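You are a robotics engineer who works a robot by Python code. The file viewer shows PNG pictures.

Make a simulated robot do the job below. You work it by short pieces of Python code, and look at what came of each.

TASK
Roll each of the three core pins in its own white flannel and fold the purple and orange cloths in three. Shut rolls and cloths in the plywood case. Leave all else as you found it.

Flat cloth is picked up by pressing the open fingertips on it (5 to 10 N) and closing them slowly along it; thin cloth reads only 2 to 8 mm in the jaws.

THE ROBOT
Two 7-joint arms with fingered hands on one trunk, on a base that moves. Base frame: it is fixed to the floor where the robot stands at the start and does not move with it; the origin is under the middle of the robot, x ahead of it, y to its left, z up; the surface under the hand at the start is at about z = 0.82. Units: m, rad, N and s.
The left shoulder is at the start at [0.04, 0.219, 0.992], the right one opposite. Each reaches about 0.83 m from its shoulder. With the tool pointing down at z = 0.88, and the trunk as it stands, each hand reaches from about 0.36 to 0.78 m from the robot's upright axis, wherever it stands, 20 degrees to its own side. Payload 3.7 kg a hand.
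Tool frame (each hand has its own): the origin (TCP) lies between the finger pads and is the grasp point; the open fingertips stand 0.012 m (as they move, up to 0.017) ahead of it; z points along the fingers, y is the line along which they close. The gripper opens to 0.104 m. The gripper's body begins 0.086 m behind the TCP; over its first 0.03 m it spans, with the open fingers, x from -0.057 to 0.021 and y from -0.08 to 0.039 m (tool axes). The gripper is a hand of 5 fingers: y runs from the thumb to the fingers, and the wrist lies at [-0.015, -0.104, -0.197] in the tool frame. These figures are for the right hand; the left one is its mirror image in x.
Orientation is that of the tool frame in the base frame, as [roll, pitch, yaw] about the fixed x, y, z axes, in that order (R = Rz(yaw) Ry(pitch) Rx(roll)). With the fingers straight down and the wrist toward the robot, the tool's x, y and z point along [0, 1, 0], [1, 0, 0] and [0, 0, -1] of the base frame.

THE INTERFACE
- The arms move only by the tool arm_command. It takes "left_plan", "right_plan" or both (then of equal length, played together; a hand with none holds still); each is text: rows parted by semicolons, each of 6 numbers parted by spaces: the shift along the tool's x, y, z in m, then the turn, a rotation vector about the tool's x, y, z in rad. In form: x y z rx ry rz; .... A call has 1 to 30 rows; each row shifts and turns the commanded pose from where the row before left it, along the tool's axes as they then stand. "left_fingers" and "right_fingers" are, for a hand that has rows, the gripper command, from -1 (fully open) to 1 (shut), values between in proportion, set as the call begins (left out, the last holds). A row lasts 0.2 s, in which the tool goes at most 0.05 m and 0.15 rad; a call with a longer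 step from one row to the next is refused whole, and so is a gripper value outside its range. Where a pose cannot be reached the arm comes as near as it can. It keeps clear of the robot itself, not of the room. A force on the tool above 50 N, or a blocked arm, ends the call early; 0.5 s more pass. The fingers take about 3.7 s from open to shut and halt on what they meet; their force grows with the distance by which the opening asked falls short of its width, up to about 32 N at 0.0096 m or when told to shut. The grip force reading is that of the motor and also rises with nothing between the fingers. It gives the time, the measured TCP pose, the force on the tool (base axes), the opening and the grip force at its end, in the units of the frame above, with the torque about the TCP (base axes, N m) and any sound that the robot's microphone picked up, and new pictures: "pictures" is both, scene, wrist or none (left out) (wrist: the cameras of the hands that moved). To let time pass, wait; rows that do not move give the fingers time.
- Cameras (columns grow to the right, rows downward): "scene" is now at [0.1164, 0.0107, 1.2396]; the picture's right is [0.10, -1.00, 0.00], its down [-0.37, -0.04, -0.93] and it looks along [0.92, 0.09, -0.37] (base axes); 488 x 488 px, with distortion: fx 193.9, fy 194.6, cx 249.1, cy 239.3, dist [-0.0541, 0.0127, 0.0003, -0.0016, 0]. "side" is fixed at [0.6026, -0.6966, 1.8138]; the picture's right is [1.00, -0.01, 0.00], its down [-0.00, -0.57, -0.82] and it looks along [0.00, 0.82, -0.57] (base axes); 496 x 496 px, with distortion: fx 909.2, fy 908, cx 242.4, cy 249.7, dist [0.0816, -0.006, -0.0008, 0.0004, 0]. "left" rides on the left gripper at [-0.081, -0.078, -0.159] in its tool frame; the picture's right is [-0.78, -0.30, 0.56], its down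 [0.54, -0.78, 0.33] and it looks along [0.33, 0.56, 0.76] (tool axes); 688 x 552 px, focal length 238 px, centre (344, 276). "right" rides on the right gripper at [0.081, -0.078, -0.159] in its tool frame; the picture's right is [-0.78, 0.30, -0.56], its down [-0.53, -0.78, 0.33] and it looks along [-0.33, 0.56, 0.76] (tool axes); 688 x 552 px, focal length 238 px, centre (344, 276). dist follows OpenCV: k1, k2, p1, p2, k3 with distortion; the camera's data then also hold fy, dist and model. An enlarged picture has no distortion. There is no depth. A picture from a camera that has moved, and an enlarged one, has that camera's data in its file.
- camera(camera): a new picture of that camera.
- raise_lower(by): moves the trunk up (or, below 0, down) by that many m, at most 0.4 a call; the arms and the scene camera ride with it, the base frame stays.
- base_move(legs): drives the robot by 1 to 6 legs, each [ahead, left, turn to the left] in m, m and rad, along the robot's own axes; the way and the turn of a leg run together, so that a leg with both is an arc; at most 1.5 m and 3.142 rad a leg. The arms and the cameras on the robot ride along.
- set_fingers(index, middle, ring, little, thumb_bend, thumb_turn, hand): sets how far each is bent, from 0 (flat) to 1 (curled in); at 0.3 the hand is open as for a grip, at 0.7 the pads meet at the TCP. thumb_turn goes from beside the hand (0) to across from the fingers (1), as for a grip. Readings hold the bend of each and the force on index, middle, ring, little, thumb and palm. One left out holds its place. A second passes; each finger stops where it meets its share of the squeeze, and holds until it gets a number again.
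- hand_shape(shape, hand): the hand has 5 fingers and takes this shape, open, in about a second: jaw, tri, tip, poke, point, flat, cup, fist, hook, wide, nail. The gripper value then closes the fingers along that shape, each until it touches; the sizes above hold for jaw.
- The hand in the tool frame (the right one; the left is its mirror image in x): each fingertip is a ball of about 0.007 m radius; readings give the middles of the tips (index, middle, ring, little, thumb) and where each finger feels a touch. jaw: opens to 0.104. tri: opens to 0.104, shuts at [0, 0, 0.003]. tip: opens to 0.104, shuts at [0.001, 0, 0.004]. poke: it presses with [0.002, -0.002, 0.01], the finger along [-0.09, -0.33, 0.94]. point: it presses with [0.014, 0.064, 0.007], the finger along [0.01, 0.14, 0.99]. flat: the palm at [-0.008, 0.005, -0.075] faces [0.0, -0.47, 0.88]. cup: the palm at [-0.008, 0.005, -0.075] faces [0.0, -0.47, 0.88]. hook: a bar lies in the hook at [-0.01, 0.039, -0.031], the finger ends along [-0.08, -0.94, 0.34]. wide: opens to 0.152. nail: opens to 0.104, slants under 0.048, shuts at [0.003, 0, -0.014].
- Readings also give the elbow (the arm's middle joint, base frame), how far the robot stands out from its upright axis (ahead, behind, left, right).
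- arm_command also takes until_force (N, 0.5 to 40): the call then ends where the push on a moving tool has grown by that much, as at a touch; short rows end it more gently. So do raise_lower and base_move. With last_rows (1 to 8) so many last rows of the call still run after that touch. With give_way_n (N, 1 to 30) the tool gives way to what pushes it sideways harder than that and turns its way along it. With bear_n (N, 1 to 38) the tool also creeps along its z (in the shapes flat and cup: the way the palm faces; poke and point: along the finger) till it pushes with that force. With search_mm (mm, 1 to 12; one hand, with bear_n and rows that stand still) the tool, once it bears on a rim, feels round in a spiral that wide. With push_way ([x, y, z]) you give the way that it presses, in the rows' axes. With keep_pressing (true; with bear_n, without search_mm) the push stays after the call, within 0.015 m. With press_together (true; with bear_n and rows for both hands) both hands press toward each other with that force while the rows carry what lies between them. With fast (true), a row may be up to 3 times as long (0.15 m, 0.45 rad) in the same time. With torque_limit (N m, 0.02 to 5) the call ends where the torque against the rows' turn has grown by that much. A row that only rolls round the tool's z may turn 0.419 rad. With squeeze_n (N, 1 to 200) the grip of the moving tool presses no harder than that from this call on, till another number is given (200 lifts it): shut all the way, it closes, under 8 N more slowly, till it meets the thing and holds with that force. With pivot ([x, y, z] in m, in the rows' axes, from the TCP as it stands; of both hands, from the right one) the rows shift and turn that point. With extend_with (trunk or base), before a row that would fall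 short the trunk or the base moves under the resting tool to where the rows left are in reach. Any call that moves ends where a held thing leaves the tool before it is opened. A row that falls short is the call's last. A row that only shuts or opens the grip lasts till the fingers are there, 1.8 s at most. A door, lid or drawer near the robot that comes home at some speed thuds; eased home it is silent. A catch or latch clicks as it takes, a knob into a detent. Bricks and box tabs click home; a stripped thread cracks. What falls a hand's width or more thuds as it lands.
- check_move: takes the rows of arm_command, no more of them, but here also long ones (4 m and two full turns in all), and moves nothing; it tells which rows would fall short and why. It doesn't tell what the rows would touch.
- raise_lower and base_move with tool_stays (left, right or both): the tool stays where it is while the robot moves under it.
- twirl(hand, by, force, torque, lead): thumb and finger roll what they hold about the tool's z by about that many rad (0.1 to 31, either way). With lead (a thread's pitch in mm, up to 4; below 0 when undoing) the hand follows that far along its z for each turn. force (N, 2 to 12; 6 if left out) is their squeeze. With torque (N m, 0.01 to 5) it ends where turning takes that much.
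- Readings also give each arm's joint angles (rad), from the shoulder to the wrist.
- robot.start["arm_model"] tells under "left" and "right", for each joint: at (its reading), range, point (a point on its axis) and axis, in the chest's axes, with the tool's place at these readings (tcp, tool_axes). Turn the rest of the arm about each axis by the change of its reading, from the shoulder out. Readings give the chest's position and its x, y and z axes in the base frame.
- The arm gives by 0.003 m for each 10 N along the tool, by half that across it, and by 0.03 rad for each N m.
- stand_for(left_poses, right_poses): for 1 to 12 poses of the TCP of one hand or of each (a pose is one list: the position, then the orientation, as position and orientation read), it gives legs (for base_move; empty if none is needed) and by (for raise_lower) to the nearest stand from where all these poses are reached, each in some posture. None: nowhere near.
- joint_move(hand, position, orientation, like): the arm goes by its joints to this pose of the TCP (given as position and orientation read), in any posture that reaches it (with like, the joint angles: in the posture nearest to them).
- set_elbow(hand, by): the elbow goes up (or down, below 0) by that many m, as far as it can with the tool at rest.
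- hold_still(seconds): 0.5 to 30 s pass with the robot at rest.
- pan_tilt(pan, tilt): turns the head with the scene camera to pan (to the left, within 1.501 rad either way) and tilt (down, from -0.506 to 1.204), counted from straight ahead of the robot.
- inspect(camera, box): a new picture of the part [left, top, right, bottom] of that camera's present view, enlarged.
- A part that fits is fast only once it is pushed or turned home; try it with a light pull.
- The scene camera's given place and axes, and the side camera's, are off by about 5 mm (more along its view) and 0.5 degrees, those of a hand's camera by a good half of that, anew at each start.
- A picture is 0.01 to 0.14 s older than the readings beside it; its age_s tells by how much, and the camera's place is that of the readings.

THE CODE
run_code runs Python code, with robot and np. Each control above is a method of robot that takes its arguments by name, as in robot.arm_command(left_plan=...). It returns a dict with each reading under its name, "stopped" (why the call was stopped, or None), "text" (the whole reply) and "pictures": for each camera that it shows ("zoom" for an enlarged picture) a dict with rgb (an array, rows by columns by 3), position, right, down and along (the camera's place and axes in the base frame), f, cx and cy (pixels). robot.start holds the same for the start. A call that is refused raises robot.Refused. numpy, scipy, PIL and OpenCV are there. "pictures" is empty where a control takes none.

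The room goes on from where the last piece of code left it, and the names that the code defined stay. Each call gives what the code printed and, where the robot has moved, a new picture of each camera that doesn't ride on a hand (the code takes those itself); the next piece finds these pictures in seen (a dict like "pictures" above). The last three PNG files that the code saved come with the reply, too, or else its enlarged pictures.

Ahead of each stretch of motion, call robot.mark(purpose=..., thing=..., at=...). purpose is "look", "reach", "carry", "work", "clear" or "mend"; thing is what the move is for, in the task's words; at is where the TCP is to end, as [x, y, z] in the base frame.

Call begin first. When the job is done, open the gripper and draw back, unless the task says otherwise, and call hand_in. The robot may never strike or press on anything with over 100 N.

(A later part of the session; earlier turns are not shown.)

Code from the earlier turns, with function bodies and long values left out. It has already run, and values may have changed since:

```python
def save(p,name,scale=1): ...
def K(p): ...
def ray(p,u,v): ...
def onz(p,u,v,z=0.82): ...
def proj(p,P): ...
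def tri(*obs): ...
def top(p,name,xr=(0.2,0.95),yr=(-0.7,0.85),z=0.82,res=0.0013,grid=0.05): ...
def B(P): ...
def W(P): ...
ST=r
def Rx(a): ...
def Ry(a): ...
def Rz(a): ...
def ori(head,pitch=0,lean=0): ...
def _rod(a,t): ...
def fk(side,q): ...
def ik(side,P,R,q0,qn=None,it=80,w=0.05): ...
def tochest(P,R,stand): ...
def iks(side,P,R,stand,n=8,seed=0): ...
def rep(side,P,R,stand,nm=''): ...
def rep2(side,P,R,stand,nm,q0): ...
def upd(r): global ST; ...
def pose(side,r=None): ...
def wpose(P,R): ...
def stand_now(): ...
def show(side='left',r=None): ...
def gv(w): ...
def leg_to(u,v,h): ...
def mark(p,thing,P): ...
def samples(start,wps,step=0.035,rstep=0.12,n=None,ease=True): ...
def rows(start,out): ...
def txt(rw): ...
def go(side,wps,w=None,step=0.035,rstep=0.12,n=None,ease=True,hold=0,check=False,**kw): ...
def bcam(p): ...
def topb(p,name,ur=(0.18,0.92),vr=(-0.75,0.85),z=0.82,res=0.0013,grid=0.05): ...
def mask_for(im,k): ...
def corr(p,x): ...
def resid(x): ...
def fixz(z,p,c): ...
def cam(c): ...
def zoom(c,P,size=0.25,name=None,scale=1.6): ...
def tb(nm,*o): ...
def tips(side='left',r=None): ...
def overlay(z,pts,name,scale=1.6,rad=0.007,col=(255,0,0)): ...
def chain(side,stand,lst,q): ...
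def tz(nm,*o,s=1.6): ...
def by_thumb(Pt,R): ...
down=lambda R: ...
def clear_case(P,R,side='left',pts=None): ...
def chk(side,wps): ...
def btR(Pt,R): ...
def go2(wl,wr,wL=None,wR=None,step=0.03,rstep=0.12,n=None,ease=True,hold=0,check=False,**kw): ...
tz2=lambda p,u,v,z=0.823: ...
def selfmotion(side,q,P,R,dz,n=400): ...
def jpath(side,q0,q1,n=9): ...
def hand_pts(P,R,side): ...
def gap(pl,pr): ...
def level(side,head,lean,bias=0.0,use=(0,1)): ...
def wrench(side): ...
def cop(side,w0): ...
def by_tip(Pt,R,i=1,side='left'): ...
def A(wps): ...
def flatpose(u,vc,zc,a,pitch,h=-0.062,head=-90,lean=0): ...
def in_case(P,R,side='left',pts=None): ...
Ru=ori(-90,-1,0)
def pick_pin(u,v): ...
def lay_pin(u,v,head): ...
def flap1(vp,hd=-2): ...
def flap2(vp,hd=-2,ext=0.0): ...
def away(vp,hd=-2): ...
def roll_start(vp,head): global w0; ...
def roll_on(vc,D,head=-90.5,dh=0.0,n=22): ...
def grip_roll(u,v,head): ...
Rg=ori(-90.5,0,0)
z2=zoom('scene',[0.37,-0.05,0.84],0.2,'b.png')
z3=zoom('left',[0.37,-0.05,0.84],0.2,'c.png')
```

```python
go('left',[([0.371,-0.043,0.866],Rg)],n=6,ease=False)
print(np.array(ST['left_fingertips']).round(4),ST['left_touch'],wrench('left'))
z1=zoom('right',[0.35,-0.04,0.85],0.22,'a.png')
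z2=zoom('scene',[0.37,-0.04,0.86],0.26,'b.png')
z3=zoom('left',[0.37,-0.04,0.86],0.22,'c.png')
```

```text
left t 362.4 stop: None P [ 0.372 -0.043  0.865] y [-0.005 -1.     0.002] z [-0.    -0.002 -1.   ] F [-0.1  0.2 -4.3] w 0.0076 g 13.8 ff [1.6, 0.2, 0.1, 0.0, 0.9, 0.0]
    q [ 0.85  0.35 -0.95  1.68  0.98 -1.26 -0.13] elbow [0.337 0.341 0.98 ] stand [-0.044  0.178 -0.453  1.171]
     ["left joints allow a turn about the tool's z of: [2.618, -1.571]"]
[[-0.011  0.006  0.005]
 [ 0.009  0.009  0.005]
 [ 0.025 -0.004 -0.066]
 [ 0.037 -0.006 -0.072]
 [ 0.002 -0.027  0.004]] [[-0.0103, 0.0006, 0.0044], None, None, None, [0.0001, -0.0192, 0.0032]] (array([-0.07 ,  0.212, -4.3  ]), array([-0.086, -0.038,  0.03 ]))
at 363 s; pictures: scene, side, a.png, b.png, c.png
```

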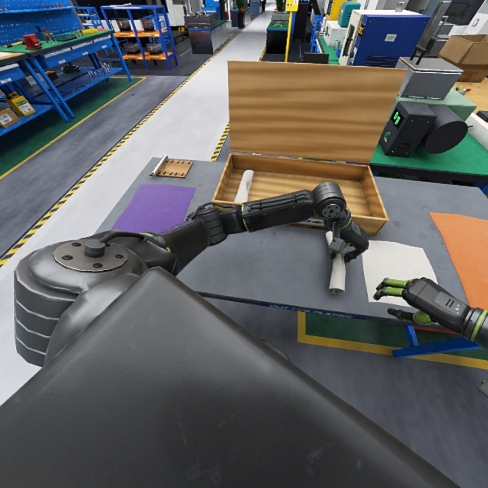

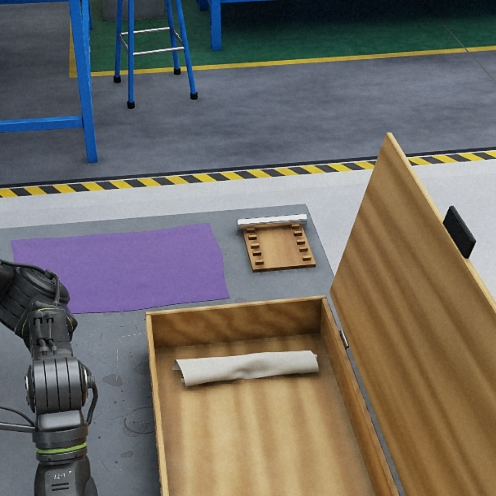

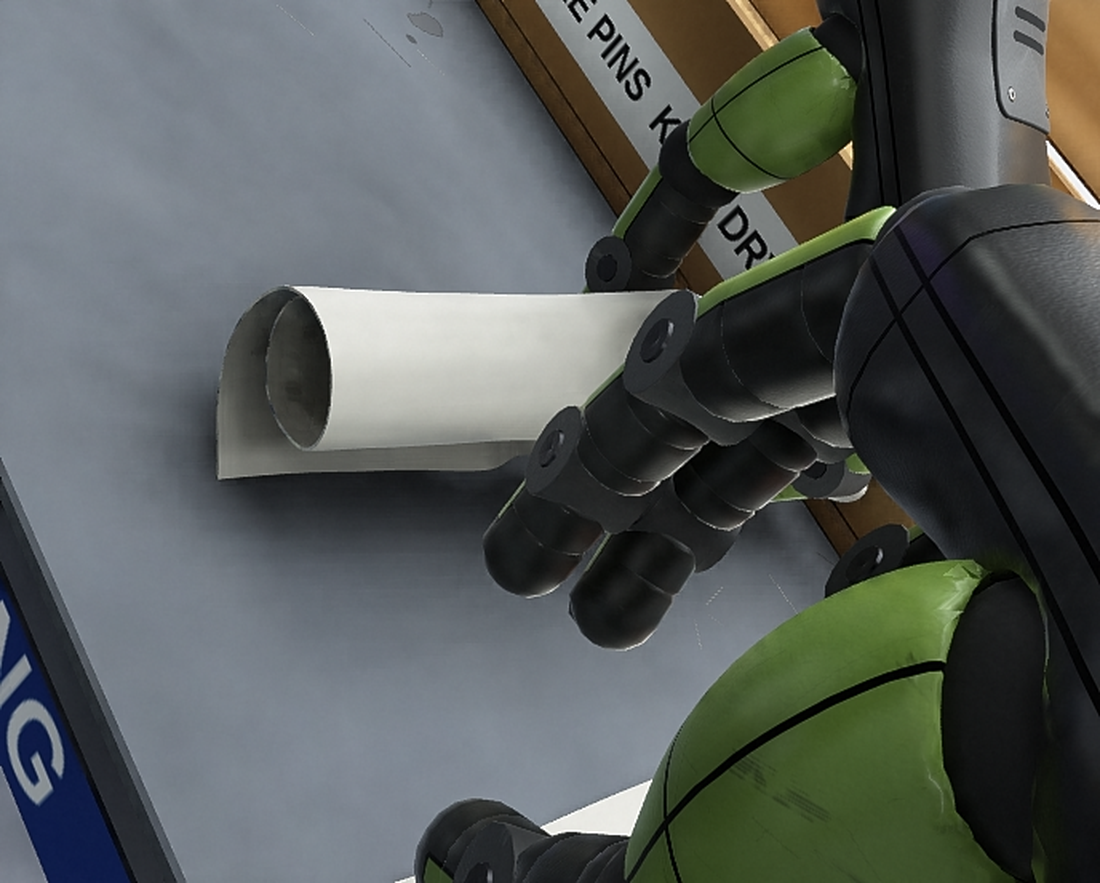

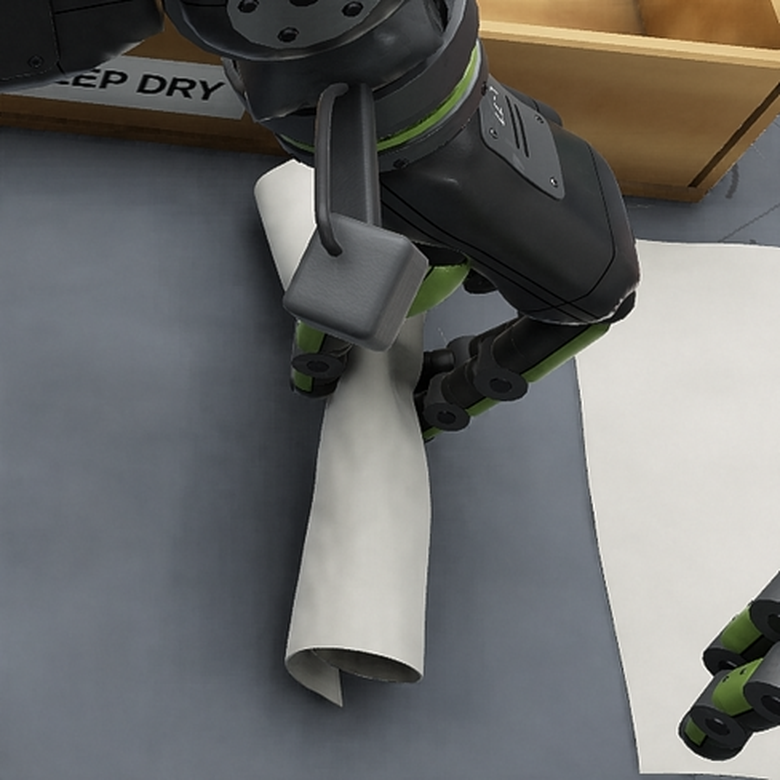

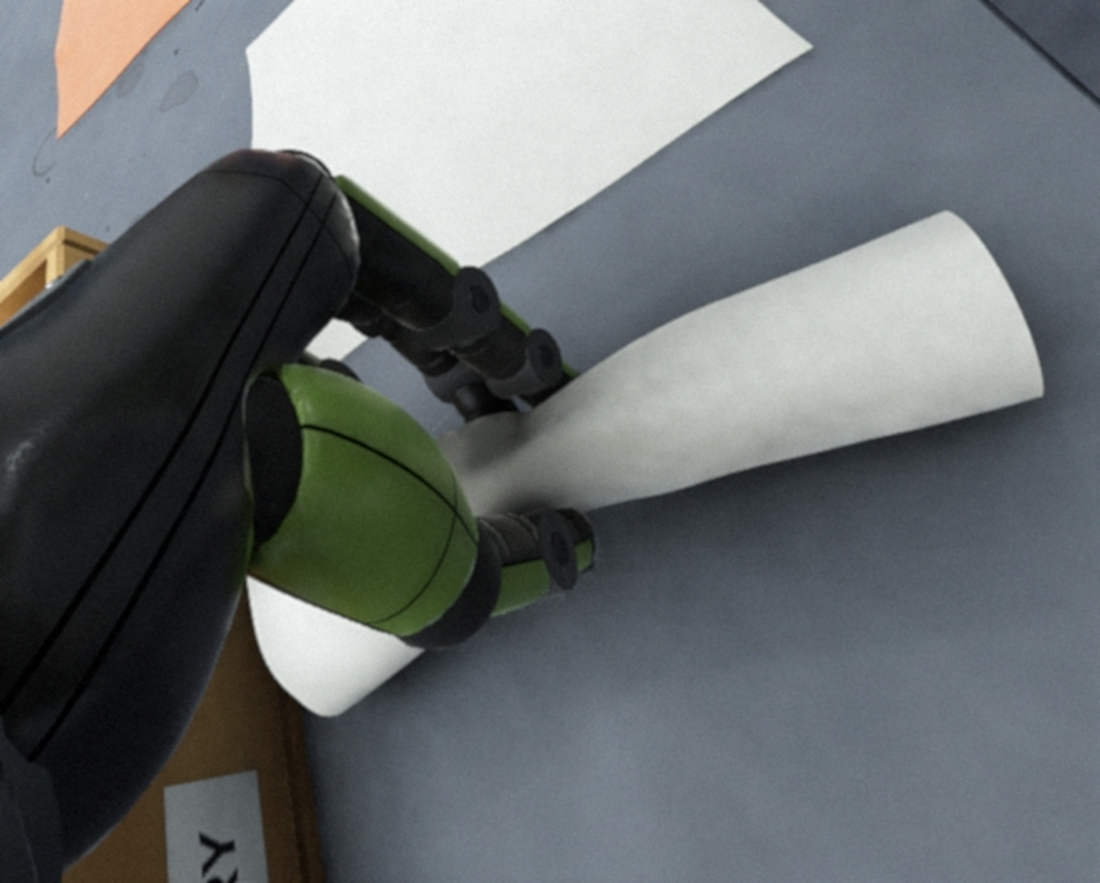

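```python
mark('carry','second roll',[0.659,0.222,0.85])
go('left',[([0.374,-0.035,0.91],ori(-88,10,0)),([0.40,-0.03,0.955],ori(-84,16,0)),([0.45,-0.03,0.965],ori(-82,16,0))],step=0.02)
print(np.array(ST['left_fingertips']).round(4)[[0,1,4]])
assert wrench('left')[0][2]<-3
upd(robot.base_move(legs=[leg_to(0.062,0.495,-0.594)]));show('left');show('right')
print(np.array(ST['left_fingertips']).round(4)[[0,1,4]])
z1=zoom('side',[0.58,0.24,0.92],0.4,'a.png')
z2=zoom('scene',[0.58,0.24,0.92],0.4,'b.png')
```

```text
left t 364.9 stop: None P [ 0.45  -0.03   0.965] y [ 0.128 -0.952 -0.277] z [-0.04   0.274 -0.961] F [ 0.1 -0.  -4.9] w 0.004 g 14.3 ff [1.1, 0.5, 0.0, 0.0, 0.5, 0.0]
    q [ 1.21  0.22 -0.92  1.33  1.09 -1.63 -0.1 ] elbow [0.375 0.278 1.074] stand [-0.044  0.178 -0.453  1.171]
     ["left joints allow a turn about the tool's z of: [1.047, -2.443]"]
[[-0.01   0.005  0.005]
 [ 0.01   0.     0.002]
 [ 0.004 -0.018  0.001]]
left t 367.9 stop: None P [0.522 0.22  0.965] y [-0.009 -0.961 -0.277] z [-0.001  0.277 -0.961] F [ 0.1 -0.1 -4.8] w 0.004 g 14.1 ff [1.3, 0.3, 0.0, 0.0, 0.5, 0.1]
    q [ 1.21  0.22 -0.92  1.33  1.09 -1.63 -0.1 ] elbow [0.492 0.535 1.074] stand [ 0.058  0.495 -0.591  1.171]
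right t 367.9 stop: None P [0.294 0.167 0.9  ] y [0.752 0.564 0.341] z [ 0.274  0.202 -0.94 ] F [0.2 1.3 0.4] w 0.0313 g 0.1 ff [0.0, 0.0, 0.0, 0.0, 0.0, 0.0]
    q [ 0.5   1.14 -0.75  2.13  1.69 -0.72 -0.68] elbow [-0.121  0.013  1.053] stand [ 0.058  0.495 -0.591  1.171]
[[-0.01   0.006  0.005]
 [ 0.01   0.     0.002]
 [ 0.003 -0.018  0.002]]
at 368 s; pictures: scene, side, a.png, b.png
```

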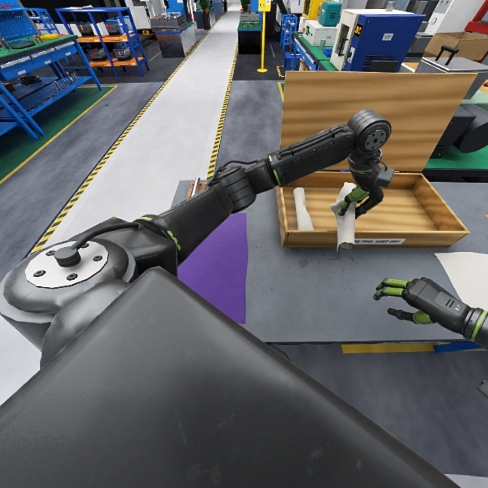

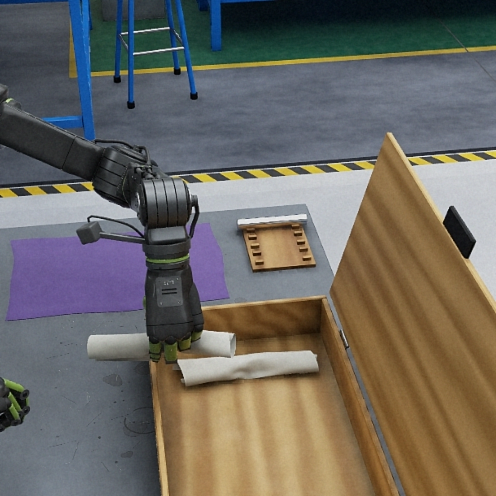

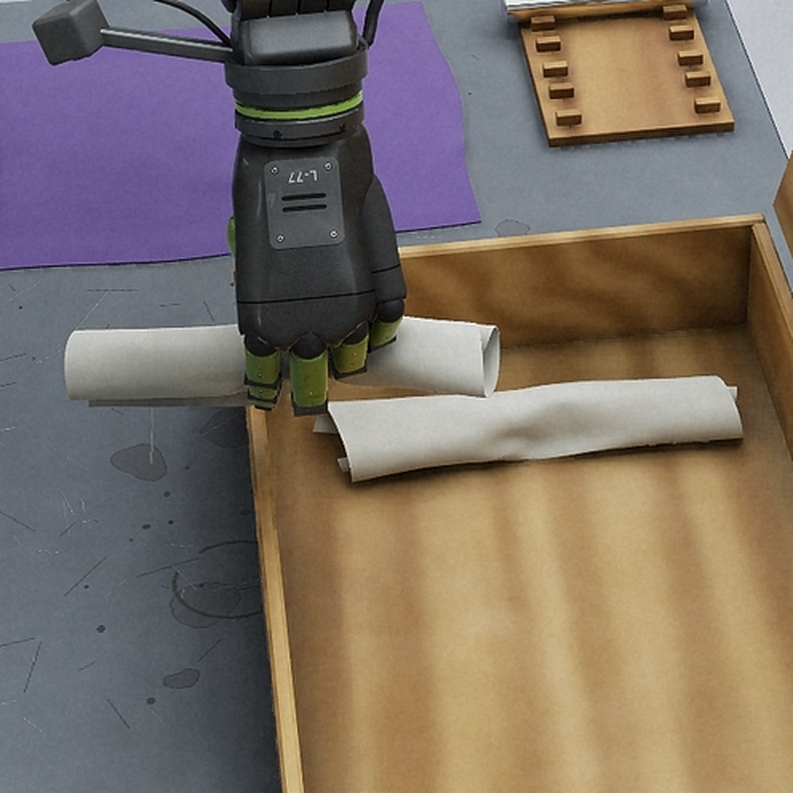

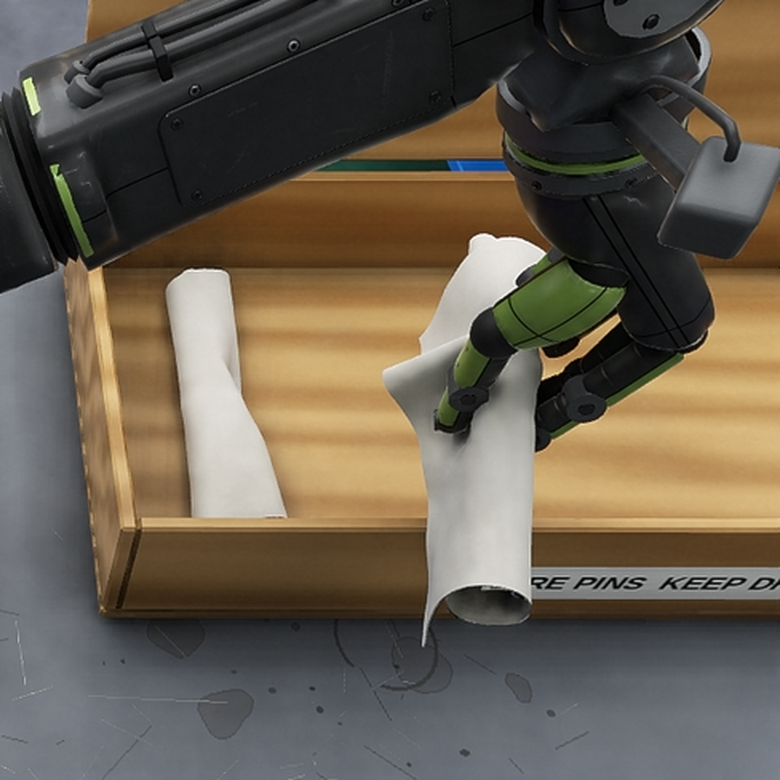

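```python
print(wrench('left'),ST['left_touch'])
z1=zoom('side',[0.53,0.22,0.96],0.26,'a.png')
z2=zoom('scene',[0.52,0.22,0.96],0.18,'b.png')
z3=zoom('left',[0.52,0.23,0.96],0.22,'c.png')
```

```text
(array([ 0.085, -0.113, -4.8  ]), array([-0.003, -0.02 ,  0.   ])) [[-0.0081, 0.0038, -0.0108], [0.0091, 0.0019, -0.0068], None, None, [-0.0002, -0.0146, -0.0096]]
at 368 s; pictures: a.png, b.png, c.png
```

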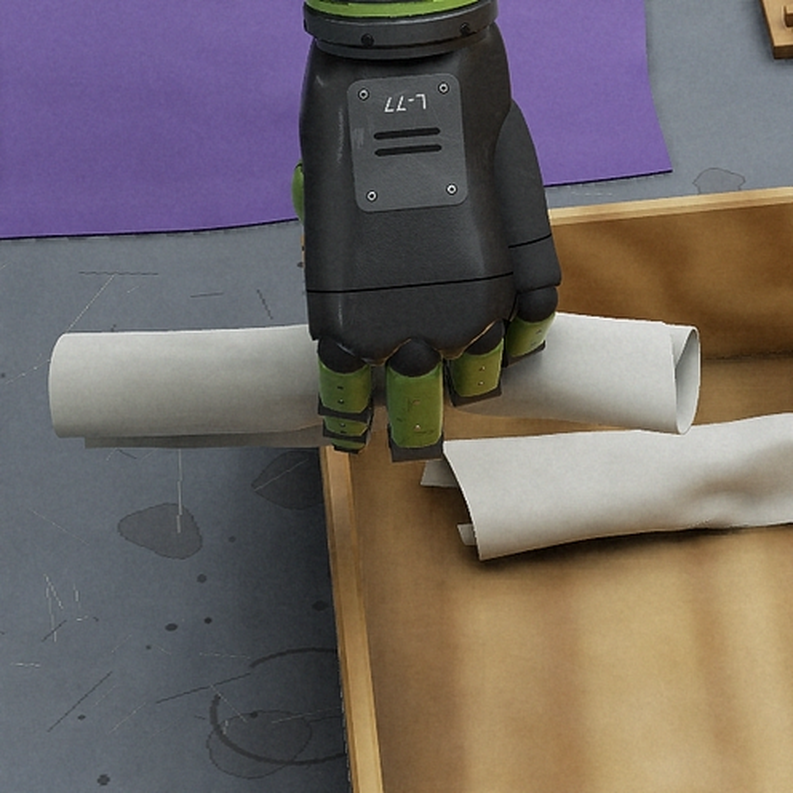

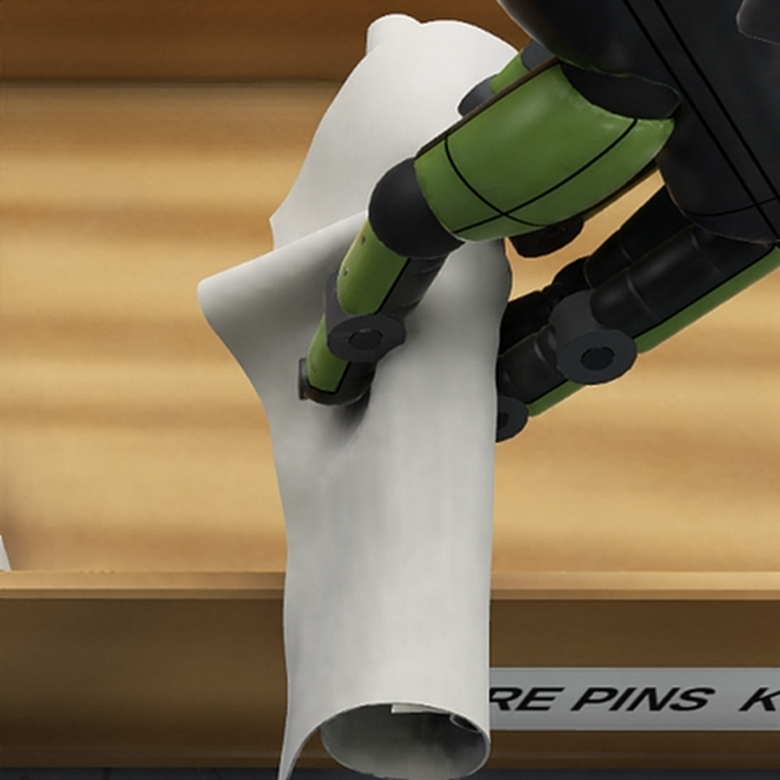

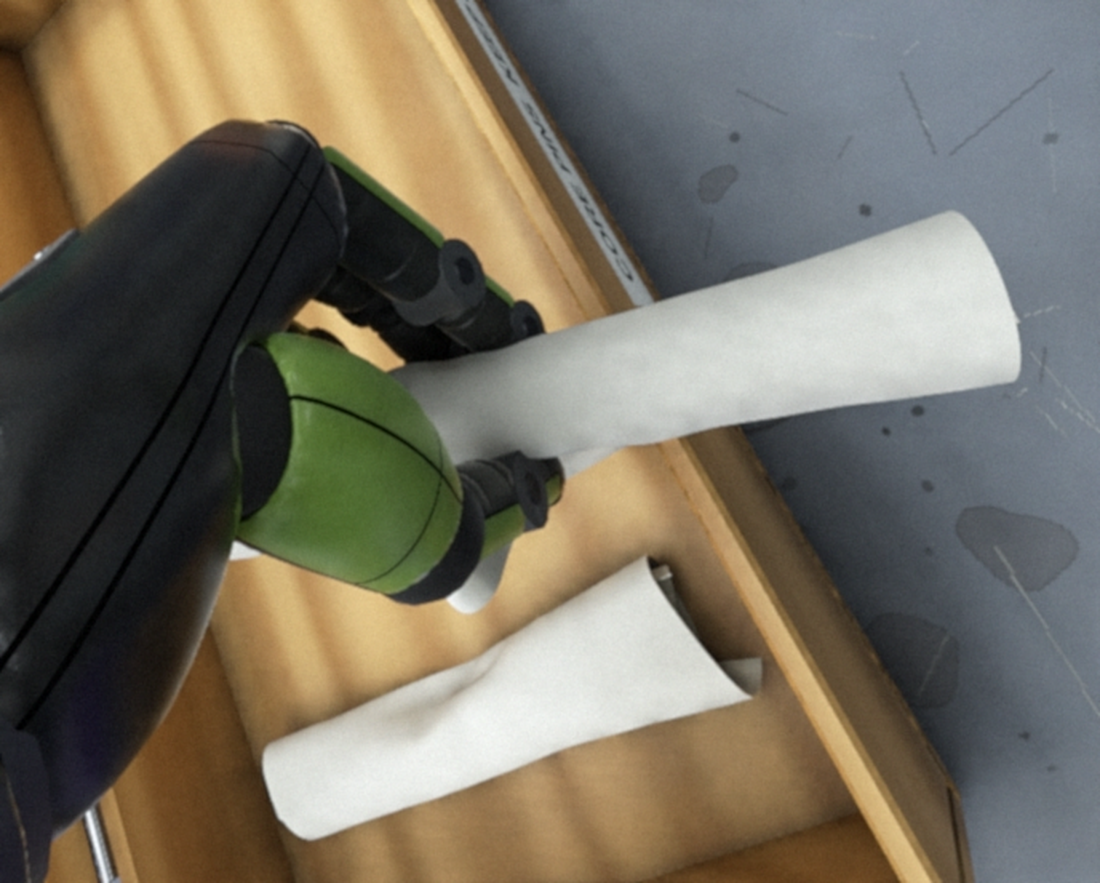

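```python
z4=zoom('right',[0.50,0.22,0.96],0.24,'c.png')
z5=zoom('scene',[0.42,0.22,0.955],0.07,'b.png')
z6=zoom('side',[0.62,0.22,0.96],0.08,'a.png')
```

```text
at 368 s; pictures: c.png, b.png, a.png
```

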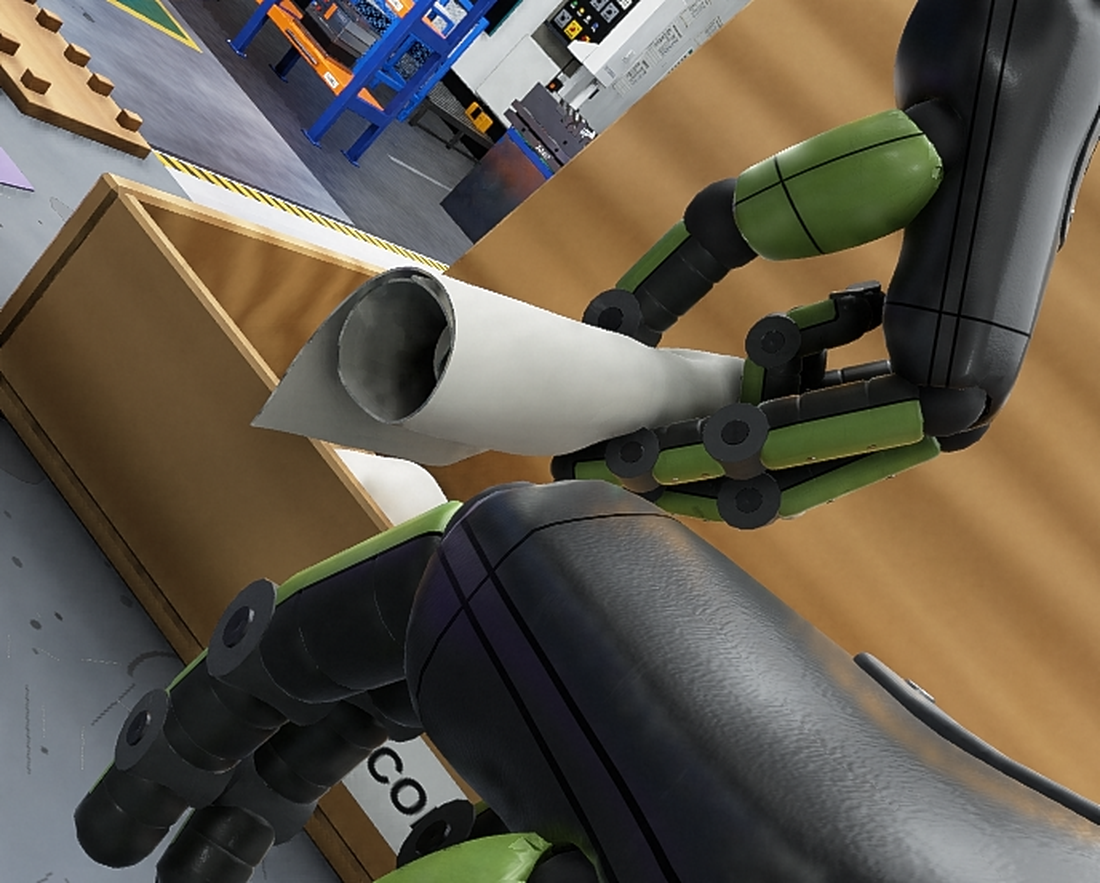

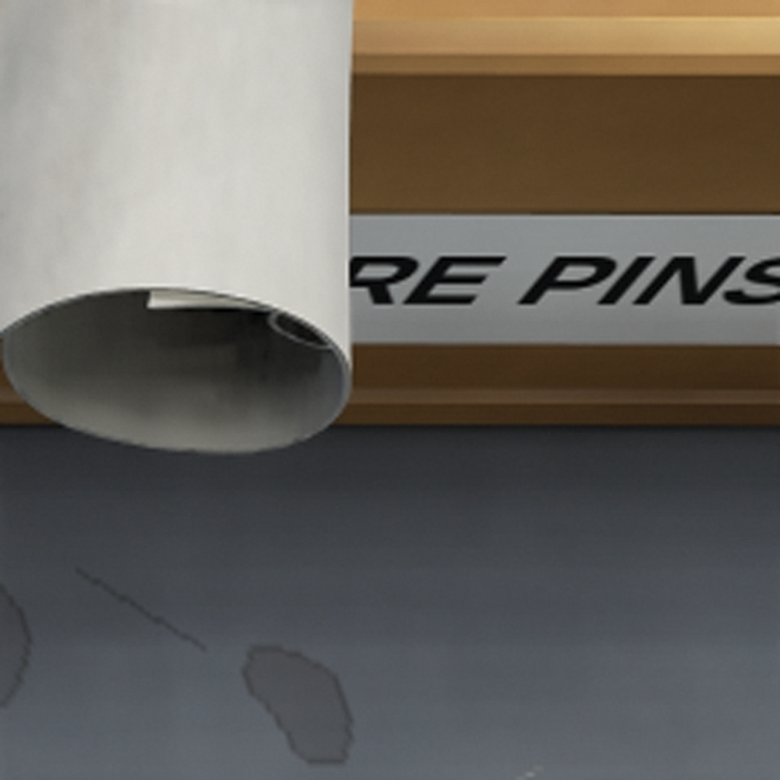

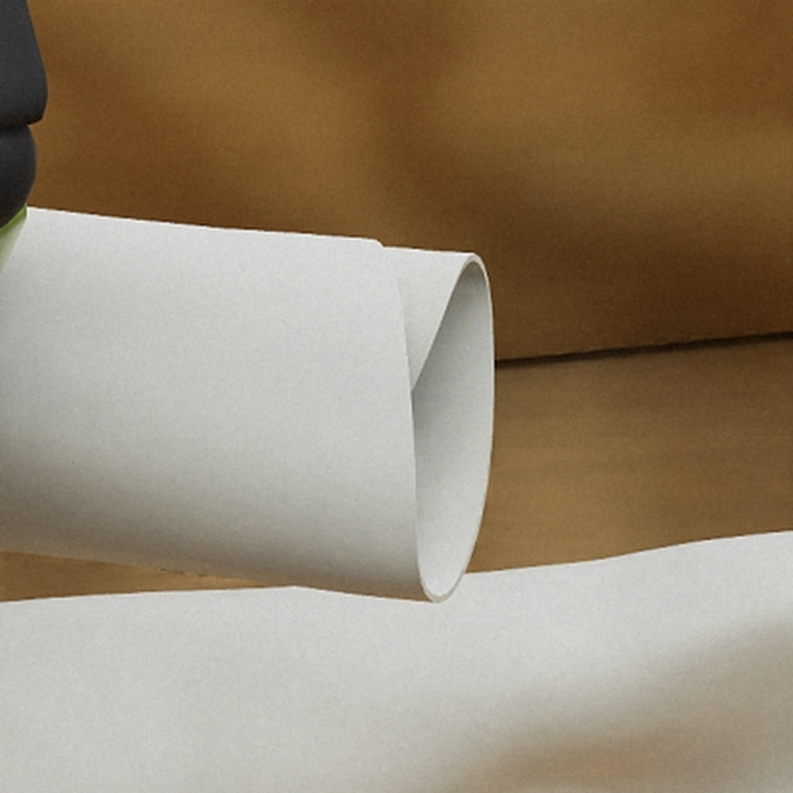

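```python
wp=A([([0.60,0.205,0.96],ori(-87,10,0)),([0.655,0.192,0.935],ori(-85,6,0)),([0.657,0.19,0.882],ori(-85,4,0))])
print(chk('left',wp+A([([0.657,0.222,0.845],ori(-85,2,0))])))
q=np.array(ST['left_joint angles'])
for P,R in wp: q=rep2('left',P,R,stand_now(),'',q)
```

```text
every row is in reach
               [ 1.36  0.27 -1.12  1.02  1.31 -1.33 -0.27] err 0.000 elbow [0.5  0.54 1.12]
               [ 1.36  0.17 -1.05  0.67  1.32 -1.21 -0.51] err 0.000 elbow [0.49 0.51 1.12]
               [ 1.27  0.16 -1.04  0.63  1.32 -1.1  -0.58] err 0.000 elbow [0.48 0.51 1.09]
at 368 s; pictures: scene, side
```

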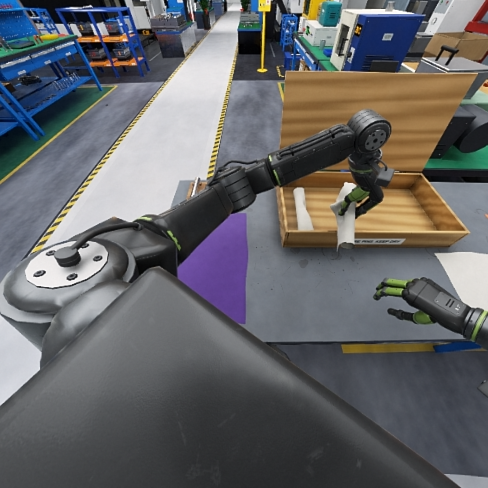

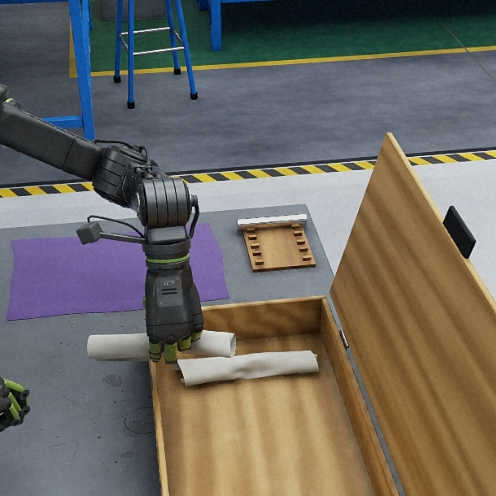

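```python
wp[-1]=(np.array([0.657,0.188,0.872]),ori(-85,4,0))
go('left',wp,step=0.022)
print(np.array(ST['left_fingertips']).round(4)[[0,1,4]])
z1=zoom('side',[0.655,0.21,0.86],0.3,'a.png')
z2=zoom('scene',[0.655,0.21,0.86],0.24,'b.png')
z3=zoom('left',[0.64,0.2,0.86],0.24,'c.png')
```

```text
left t 371.5 stop: None P [0.657 0.188 0.873] y [ 0.087 -0.994 -0.074] z [-0.008  0.073 -0.997] F [-0.2 -0.1 -4.5] w 0.0039 g 14.4 ff [1.4, 0.4, 0.1, 0.1, 0.4, 0.0]
    q [ 1.2   0.12 -0.8   0.65  1.09 -1.17 -0.6 ] elbow [0.476 0.508 1.07 ] stand [ 0.058  0.495 -0.591  1.171]
     ["left joints allow a turn about the tool's z of: [0.175, -1.745]"]
[[-0.01   0.006  0.005]
 [ 0.01   0.     0.002]
 [ 0.003 -0.018  0.002]]
at 372 s; pictures: scene, side, a.png, b.png, c.png
```

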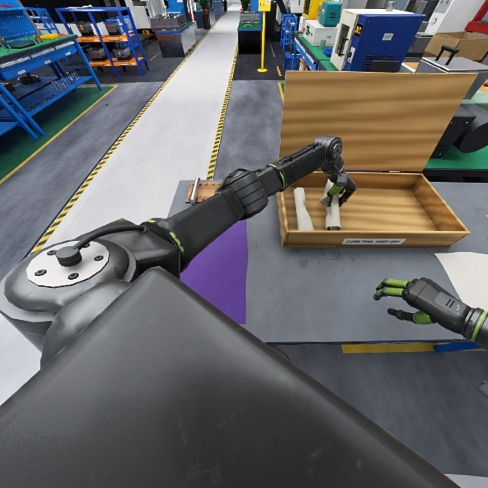

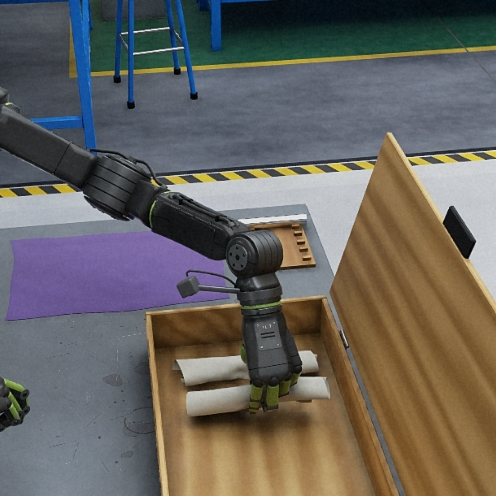

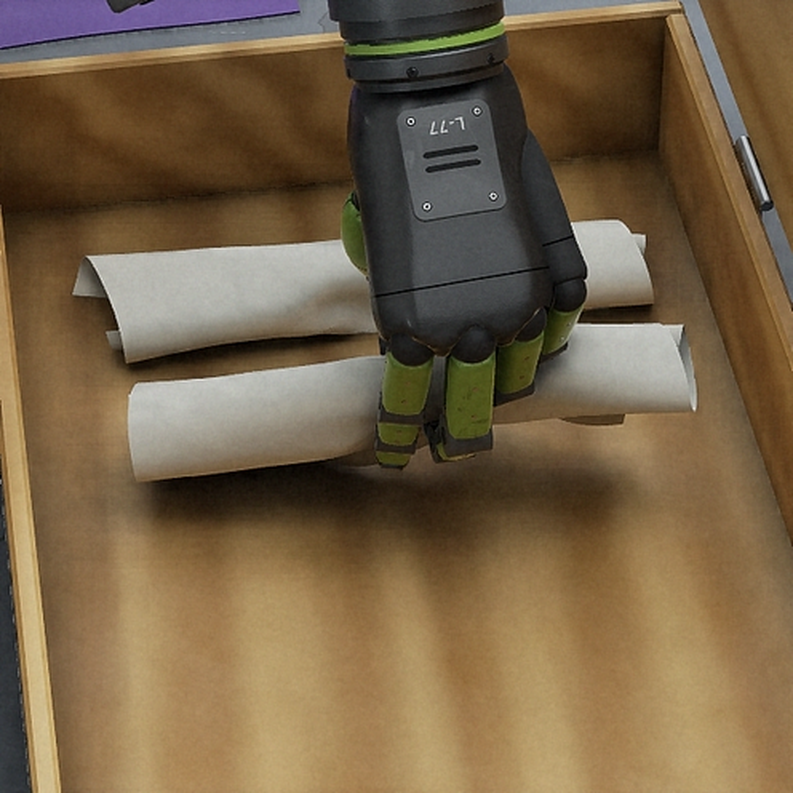

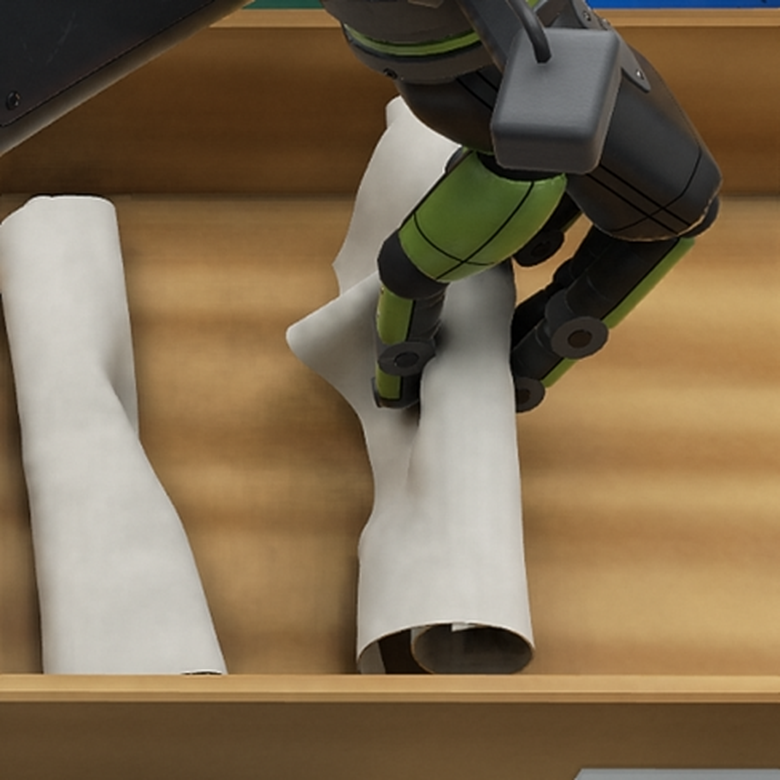

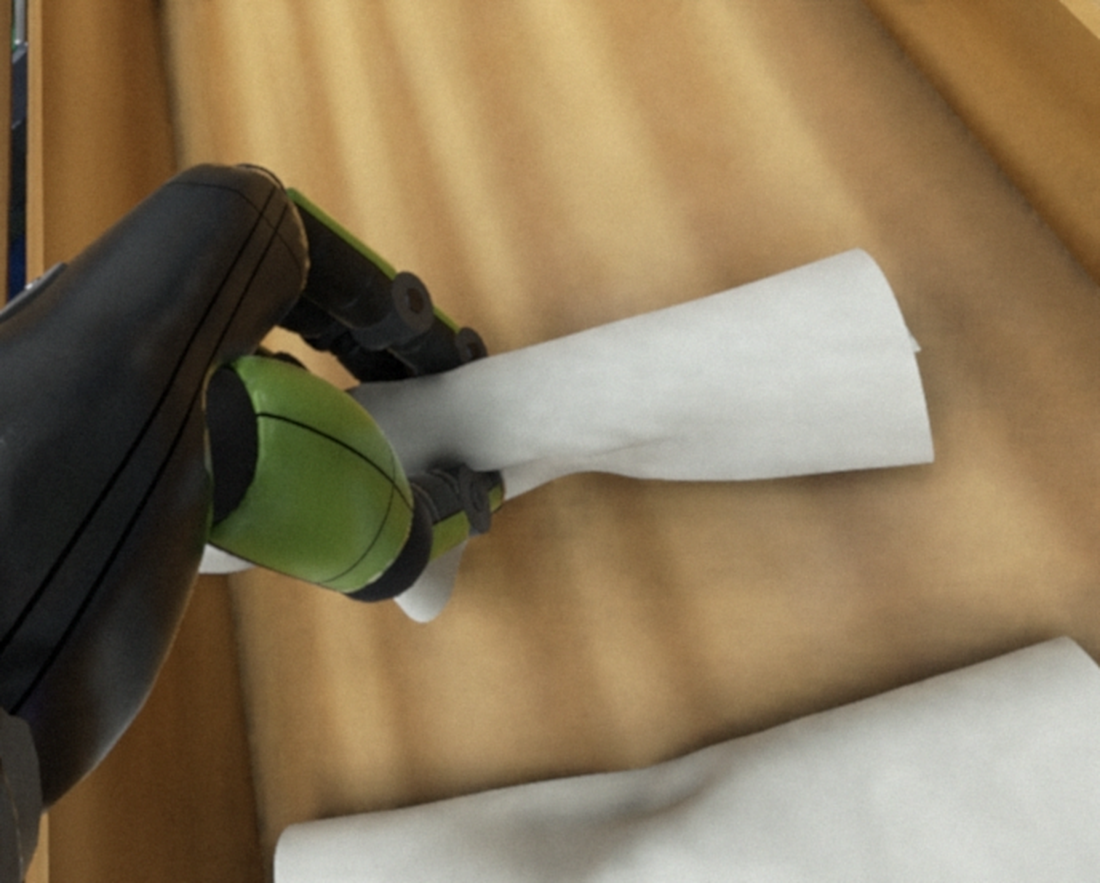

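```python
Rp=ori(-85,2,0)
go('left',[([0.657,0.196,0.859],ori(-85,3,0)),([0.657,0.222,0.852],Rp),([0.657,0.226,0.842],Rp)],step=0.005,until_force=3)
mark('clear','second roll',[0.657,0.226,0.93])
P,_=pose('left')
go('left',[(P+[0,0.003,0.001],Rp)],n=3,ease=False,hold=4,w=0.05)
z1=zoom('side',[0.655,0.23,0.85],0.3,'a.png')
z2=zoom('scene',[0.655,0.23,0.85],0.24,'b.png')
z3=zoom('left',[0.64,0.22,0.85],0.24,'c.png')
```

```text
left t 374.9 stop: stopped in row 13 (left hand): the force on the tool changed by as much as was asked; the commanded pose now lies on the row's line, as far along as the tool got P [0.657 0.224 0.848] y [ 0.087 -0.996 -0.03 ] z [-0.001  0.03  -1.   ] F [-0.2  0.  -4. ] w 0.0039 g 14.2 ff [1.4, 0.3, 0.0, 0.1, 0.5, 0.0]
    q [ 1.06  0.26 -0.77  0.88  1.1  -1.15 -0.58] elbow [0.482 0.557 1.032] stand [ 0.058  0.495 -0.591  1.171]
     ["left joints allow a turn about the tool's z of: [0.349, -2.094]", "stopped in row 13 (left hand): the force on the tool changed by as much as was asked; the commanded pose now lies on the row's line, as far along as the tool got"]
left t 376.7 stop: None P [0.657 0.227 0.849] y [ 0.087 -0.995 -0.039] z [-0.001  0.039 -0.999] F [-0.1  0.2 -0.1] w 0.0505 g 0.0 ff [0.1, 0.1, 0.1, 0.0, 0.1, 0.1]
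    q [ 1.06  0.26 -0.77  0.88  1.1  -1.16 -0.58] elbow [0.483 0.558 1.033] stand [ 0.058  0.495 -0.591  1.171]
     ["left joints allow a turn about the tool's z of: [0.349, -2.094]"]
at 377 s; pictures: scene, side, a.png, b.png, c.png
```

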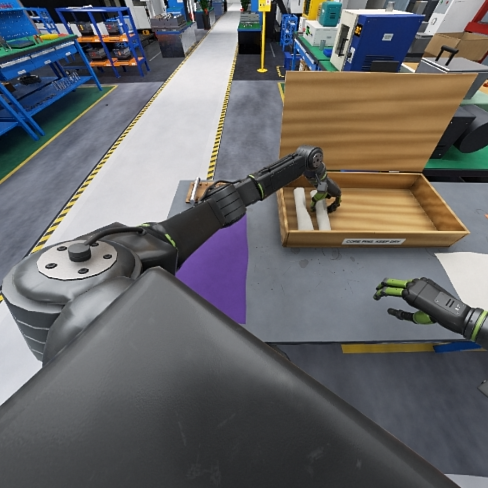

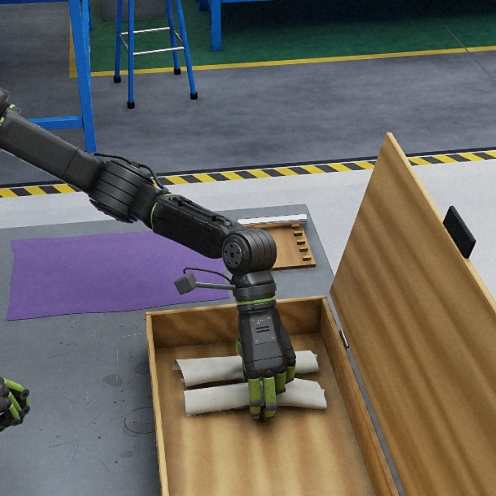

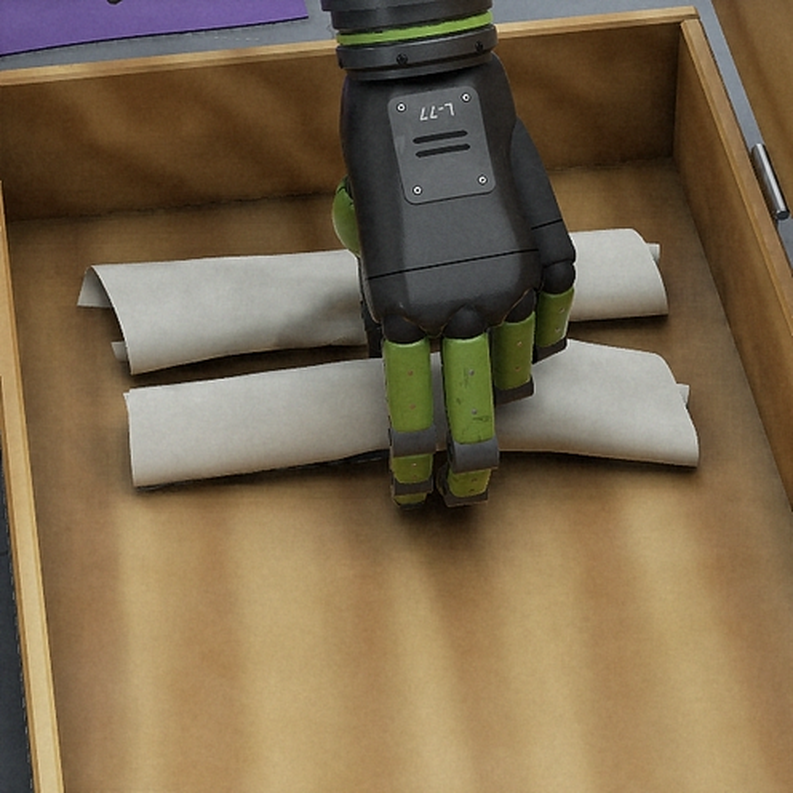

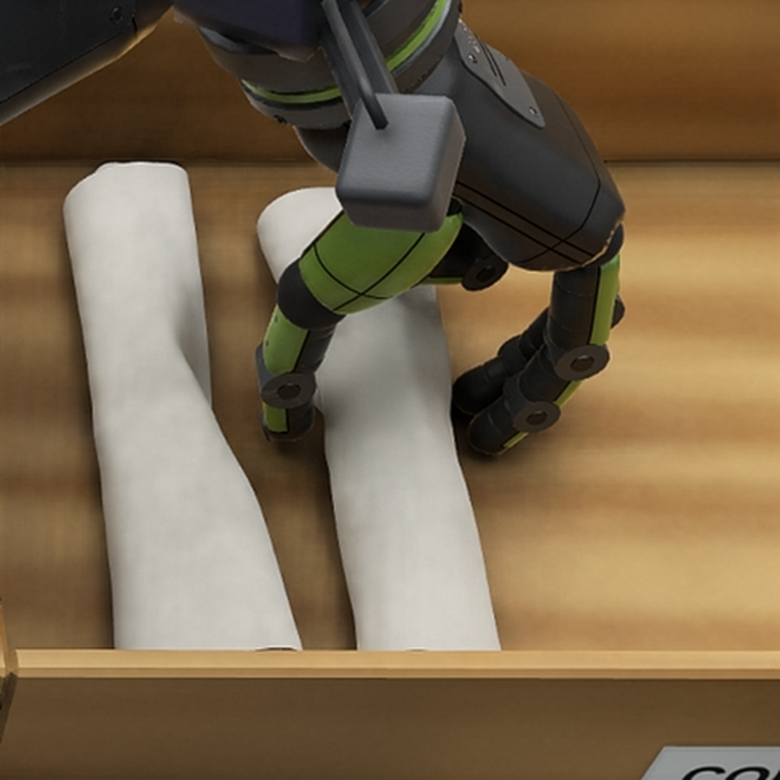

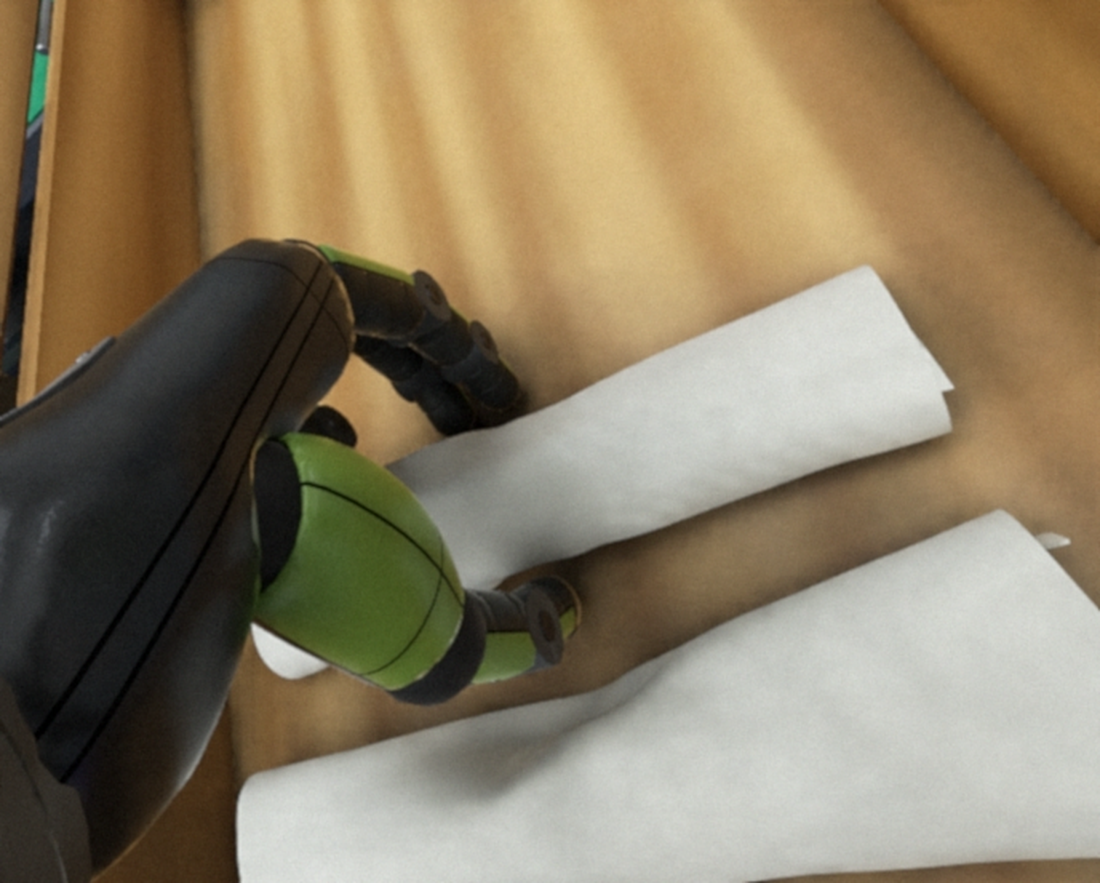

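```python
wp=A([([0.657,0.227,0.885],Rp),([0.665,0.26,0.94],ori(-88,2,0)),([0.705,0.46,0.955],ori(-90,0,0)),([0.762,0.67,0.93],Ru),([0.772,0.712,0.89],Ru)])
S=samples(pose('left'),wp)
print([min(in_case(*s)[k] for k in ['front','back','left']) for s in S]);print([in_case(*s)['lid'] for s in S if s[0][1]<0.46])
print(robot.check_move(left_plan=txt(rows(pose('left'),wp+A([([0.772,0.712,0.842],Ru)]))))['text'])
rep2('left',np.array([0.772,0.712,0.845]),Ru,stand_now(),'',np.array([0.95,0.99,-0.72,0.65,1.8,-1.43,-1.52]))
print({k:v for k,v in robot.start['arm_model']['left'].items()} if isinstance(robot.start['arm_model']['left'],dict) else robot.start['arm_model']['left'])
```

```text
[0.073, 0.077, 0.089, 0.084, 0.063, 0.041, 0.034, 0.034, 0.043, 0.066, 0.093, 0.116, 0.143, 0.171, 0.199, 0.226, 0.249, 0.264, 0.274]
[0.075, 0.082, 0.089, 0.088, 0.084, 0.08, 0.074, 0.068, 0.062]
every row is in reach
left fingertips at the last pose, as now bent (base frame): [[0.656, 0.783, 0.836], [0.674, 0.786, 0.836], [0.684, 0.828, 0.896], [0.695, 0.831, 0.901], [0.656, 0.849, 0.836]]
               [ 1.18  0.89 -0.83  0.13  1.77 -1.55 -1.86] err 0.002 elbow [0.51 0.74 1.1 ]
{'at': [-0.39881, 2.47558, 1.34949, 1.17914, 1.90904, -1.83068, 0.50231], 'range': [[-1.15192, 2.96706], [-0.40143, 2.56563], [-2.56563, 2.56563], [0.03491, 2.51327], [-2.86234, 2.86234], [-2.00713, 2.00713], [-3.00197, 3.00197]], 'point': [[0.0394, 0.1495, 0.0008], [0.0394, 0.218, 0.0009], [0.0684, 0.2767, 0.0699], [0.1449, 0.3984, 0.2404], [0.1958, 0.3712, 0.3168], [0.2993, 0.2768, 0.4584], [0.3324, 0.277, 0.4144]], 'axis': [[0.0, -1.0, -0.0012], [0.9218, 0.0004, -0.3878], [-0.3049, -0.617, -0.7255], [0.8466, 0.1732, -0.5032], [-0.5195, 0.474, -0.7109], [-0.3898, -0.8719, -0.2965], [-0.6014, -0.0029, 0.799]], 'slides':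 [False, False, False, False, False, False, False], 'tcp': [0.4035, 0.2628, 0.2609], 'tool_axes': [[0.0058, 1.0, 0.0079], [1.0, -0.0058, -0.0006], [-0.0005, 0.0079, -1.0]]}
at 377 s; pictures: scene, side
```

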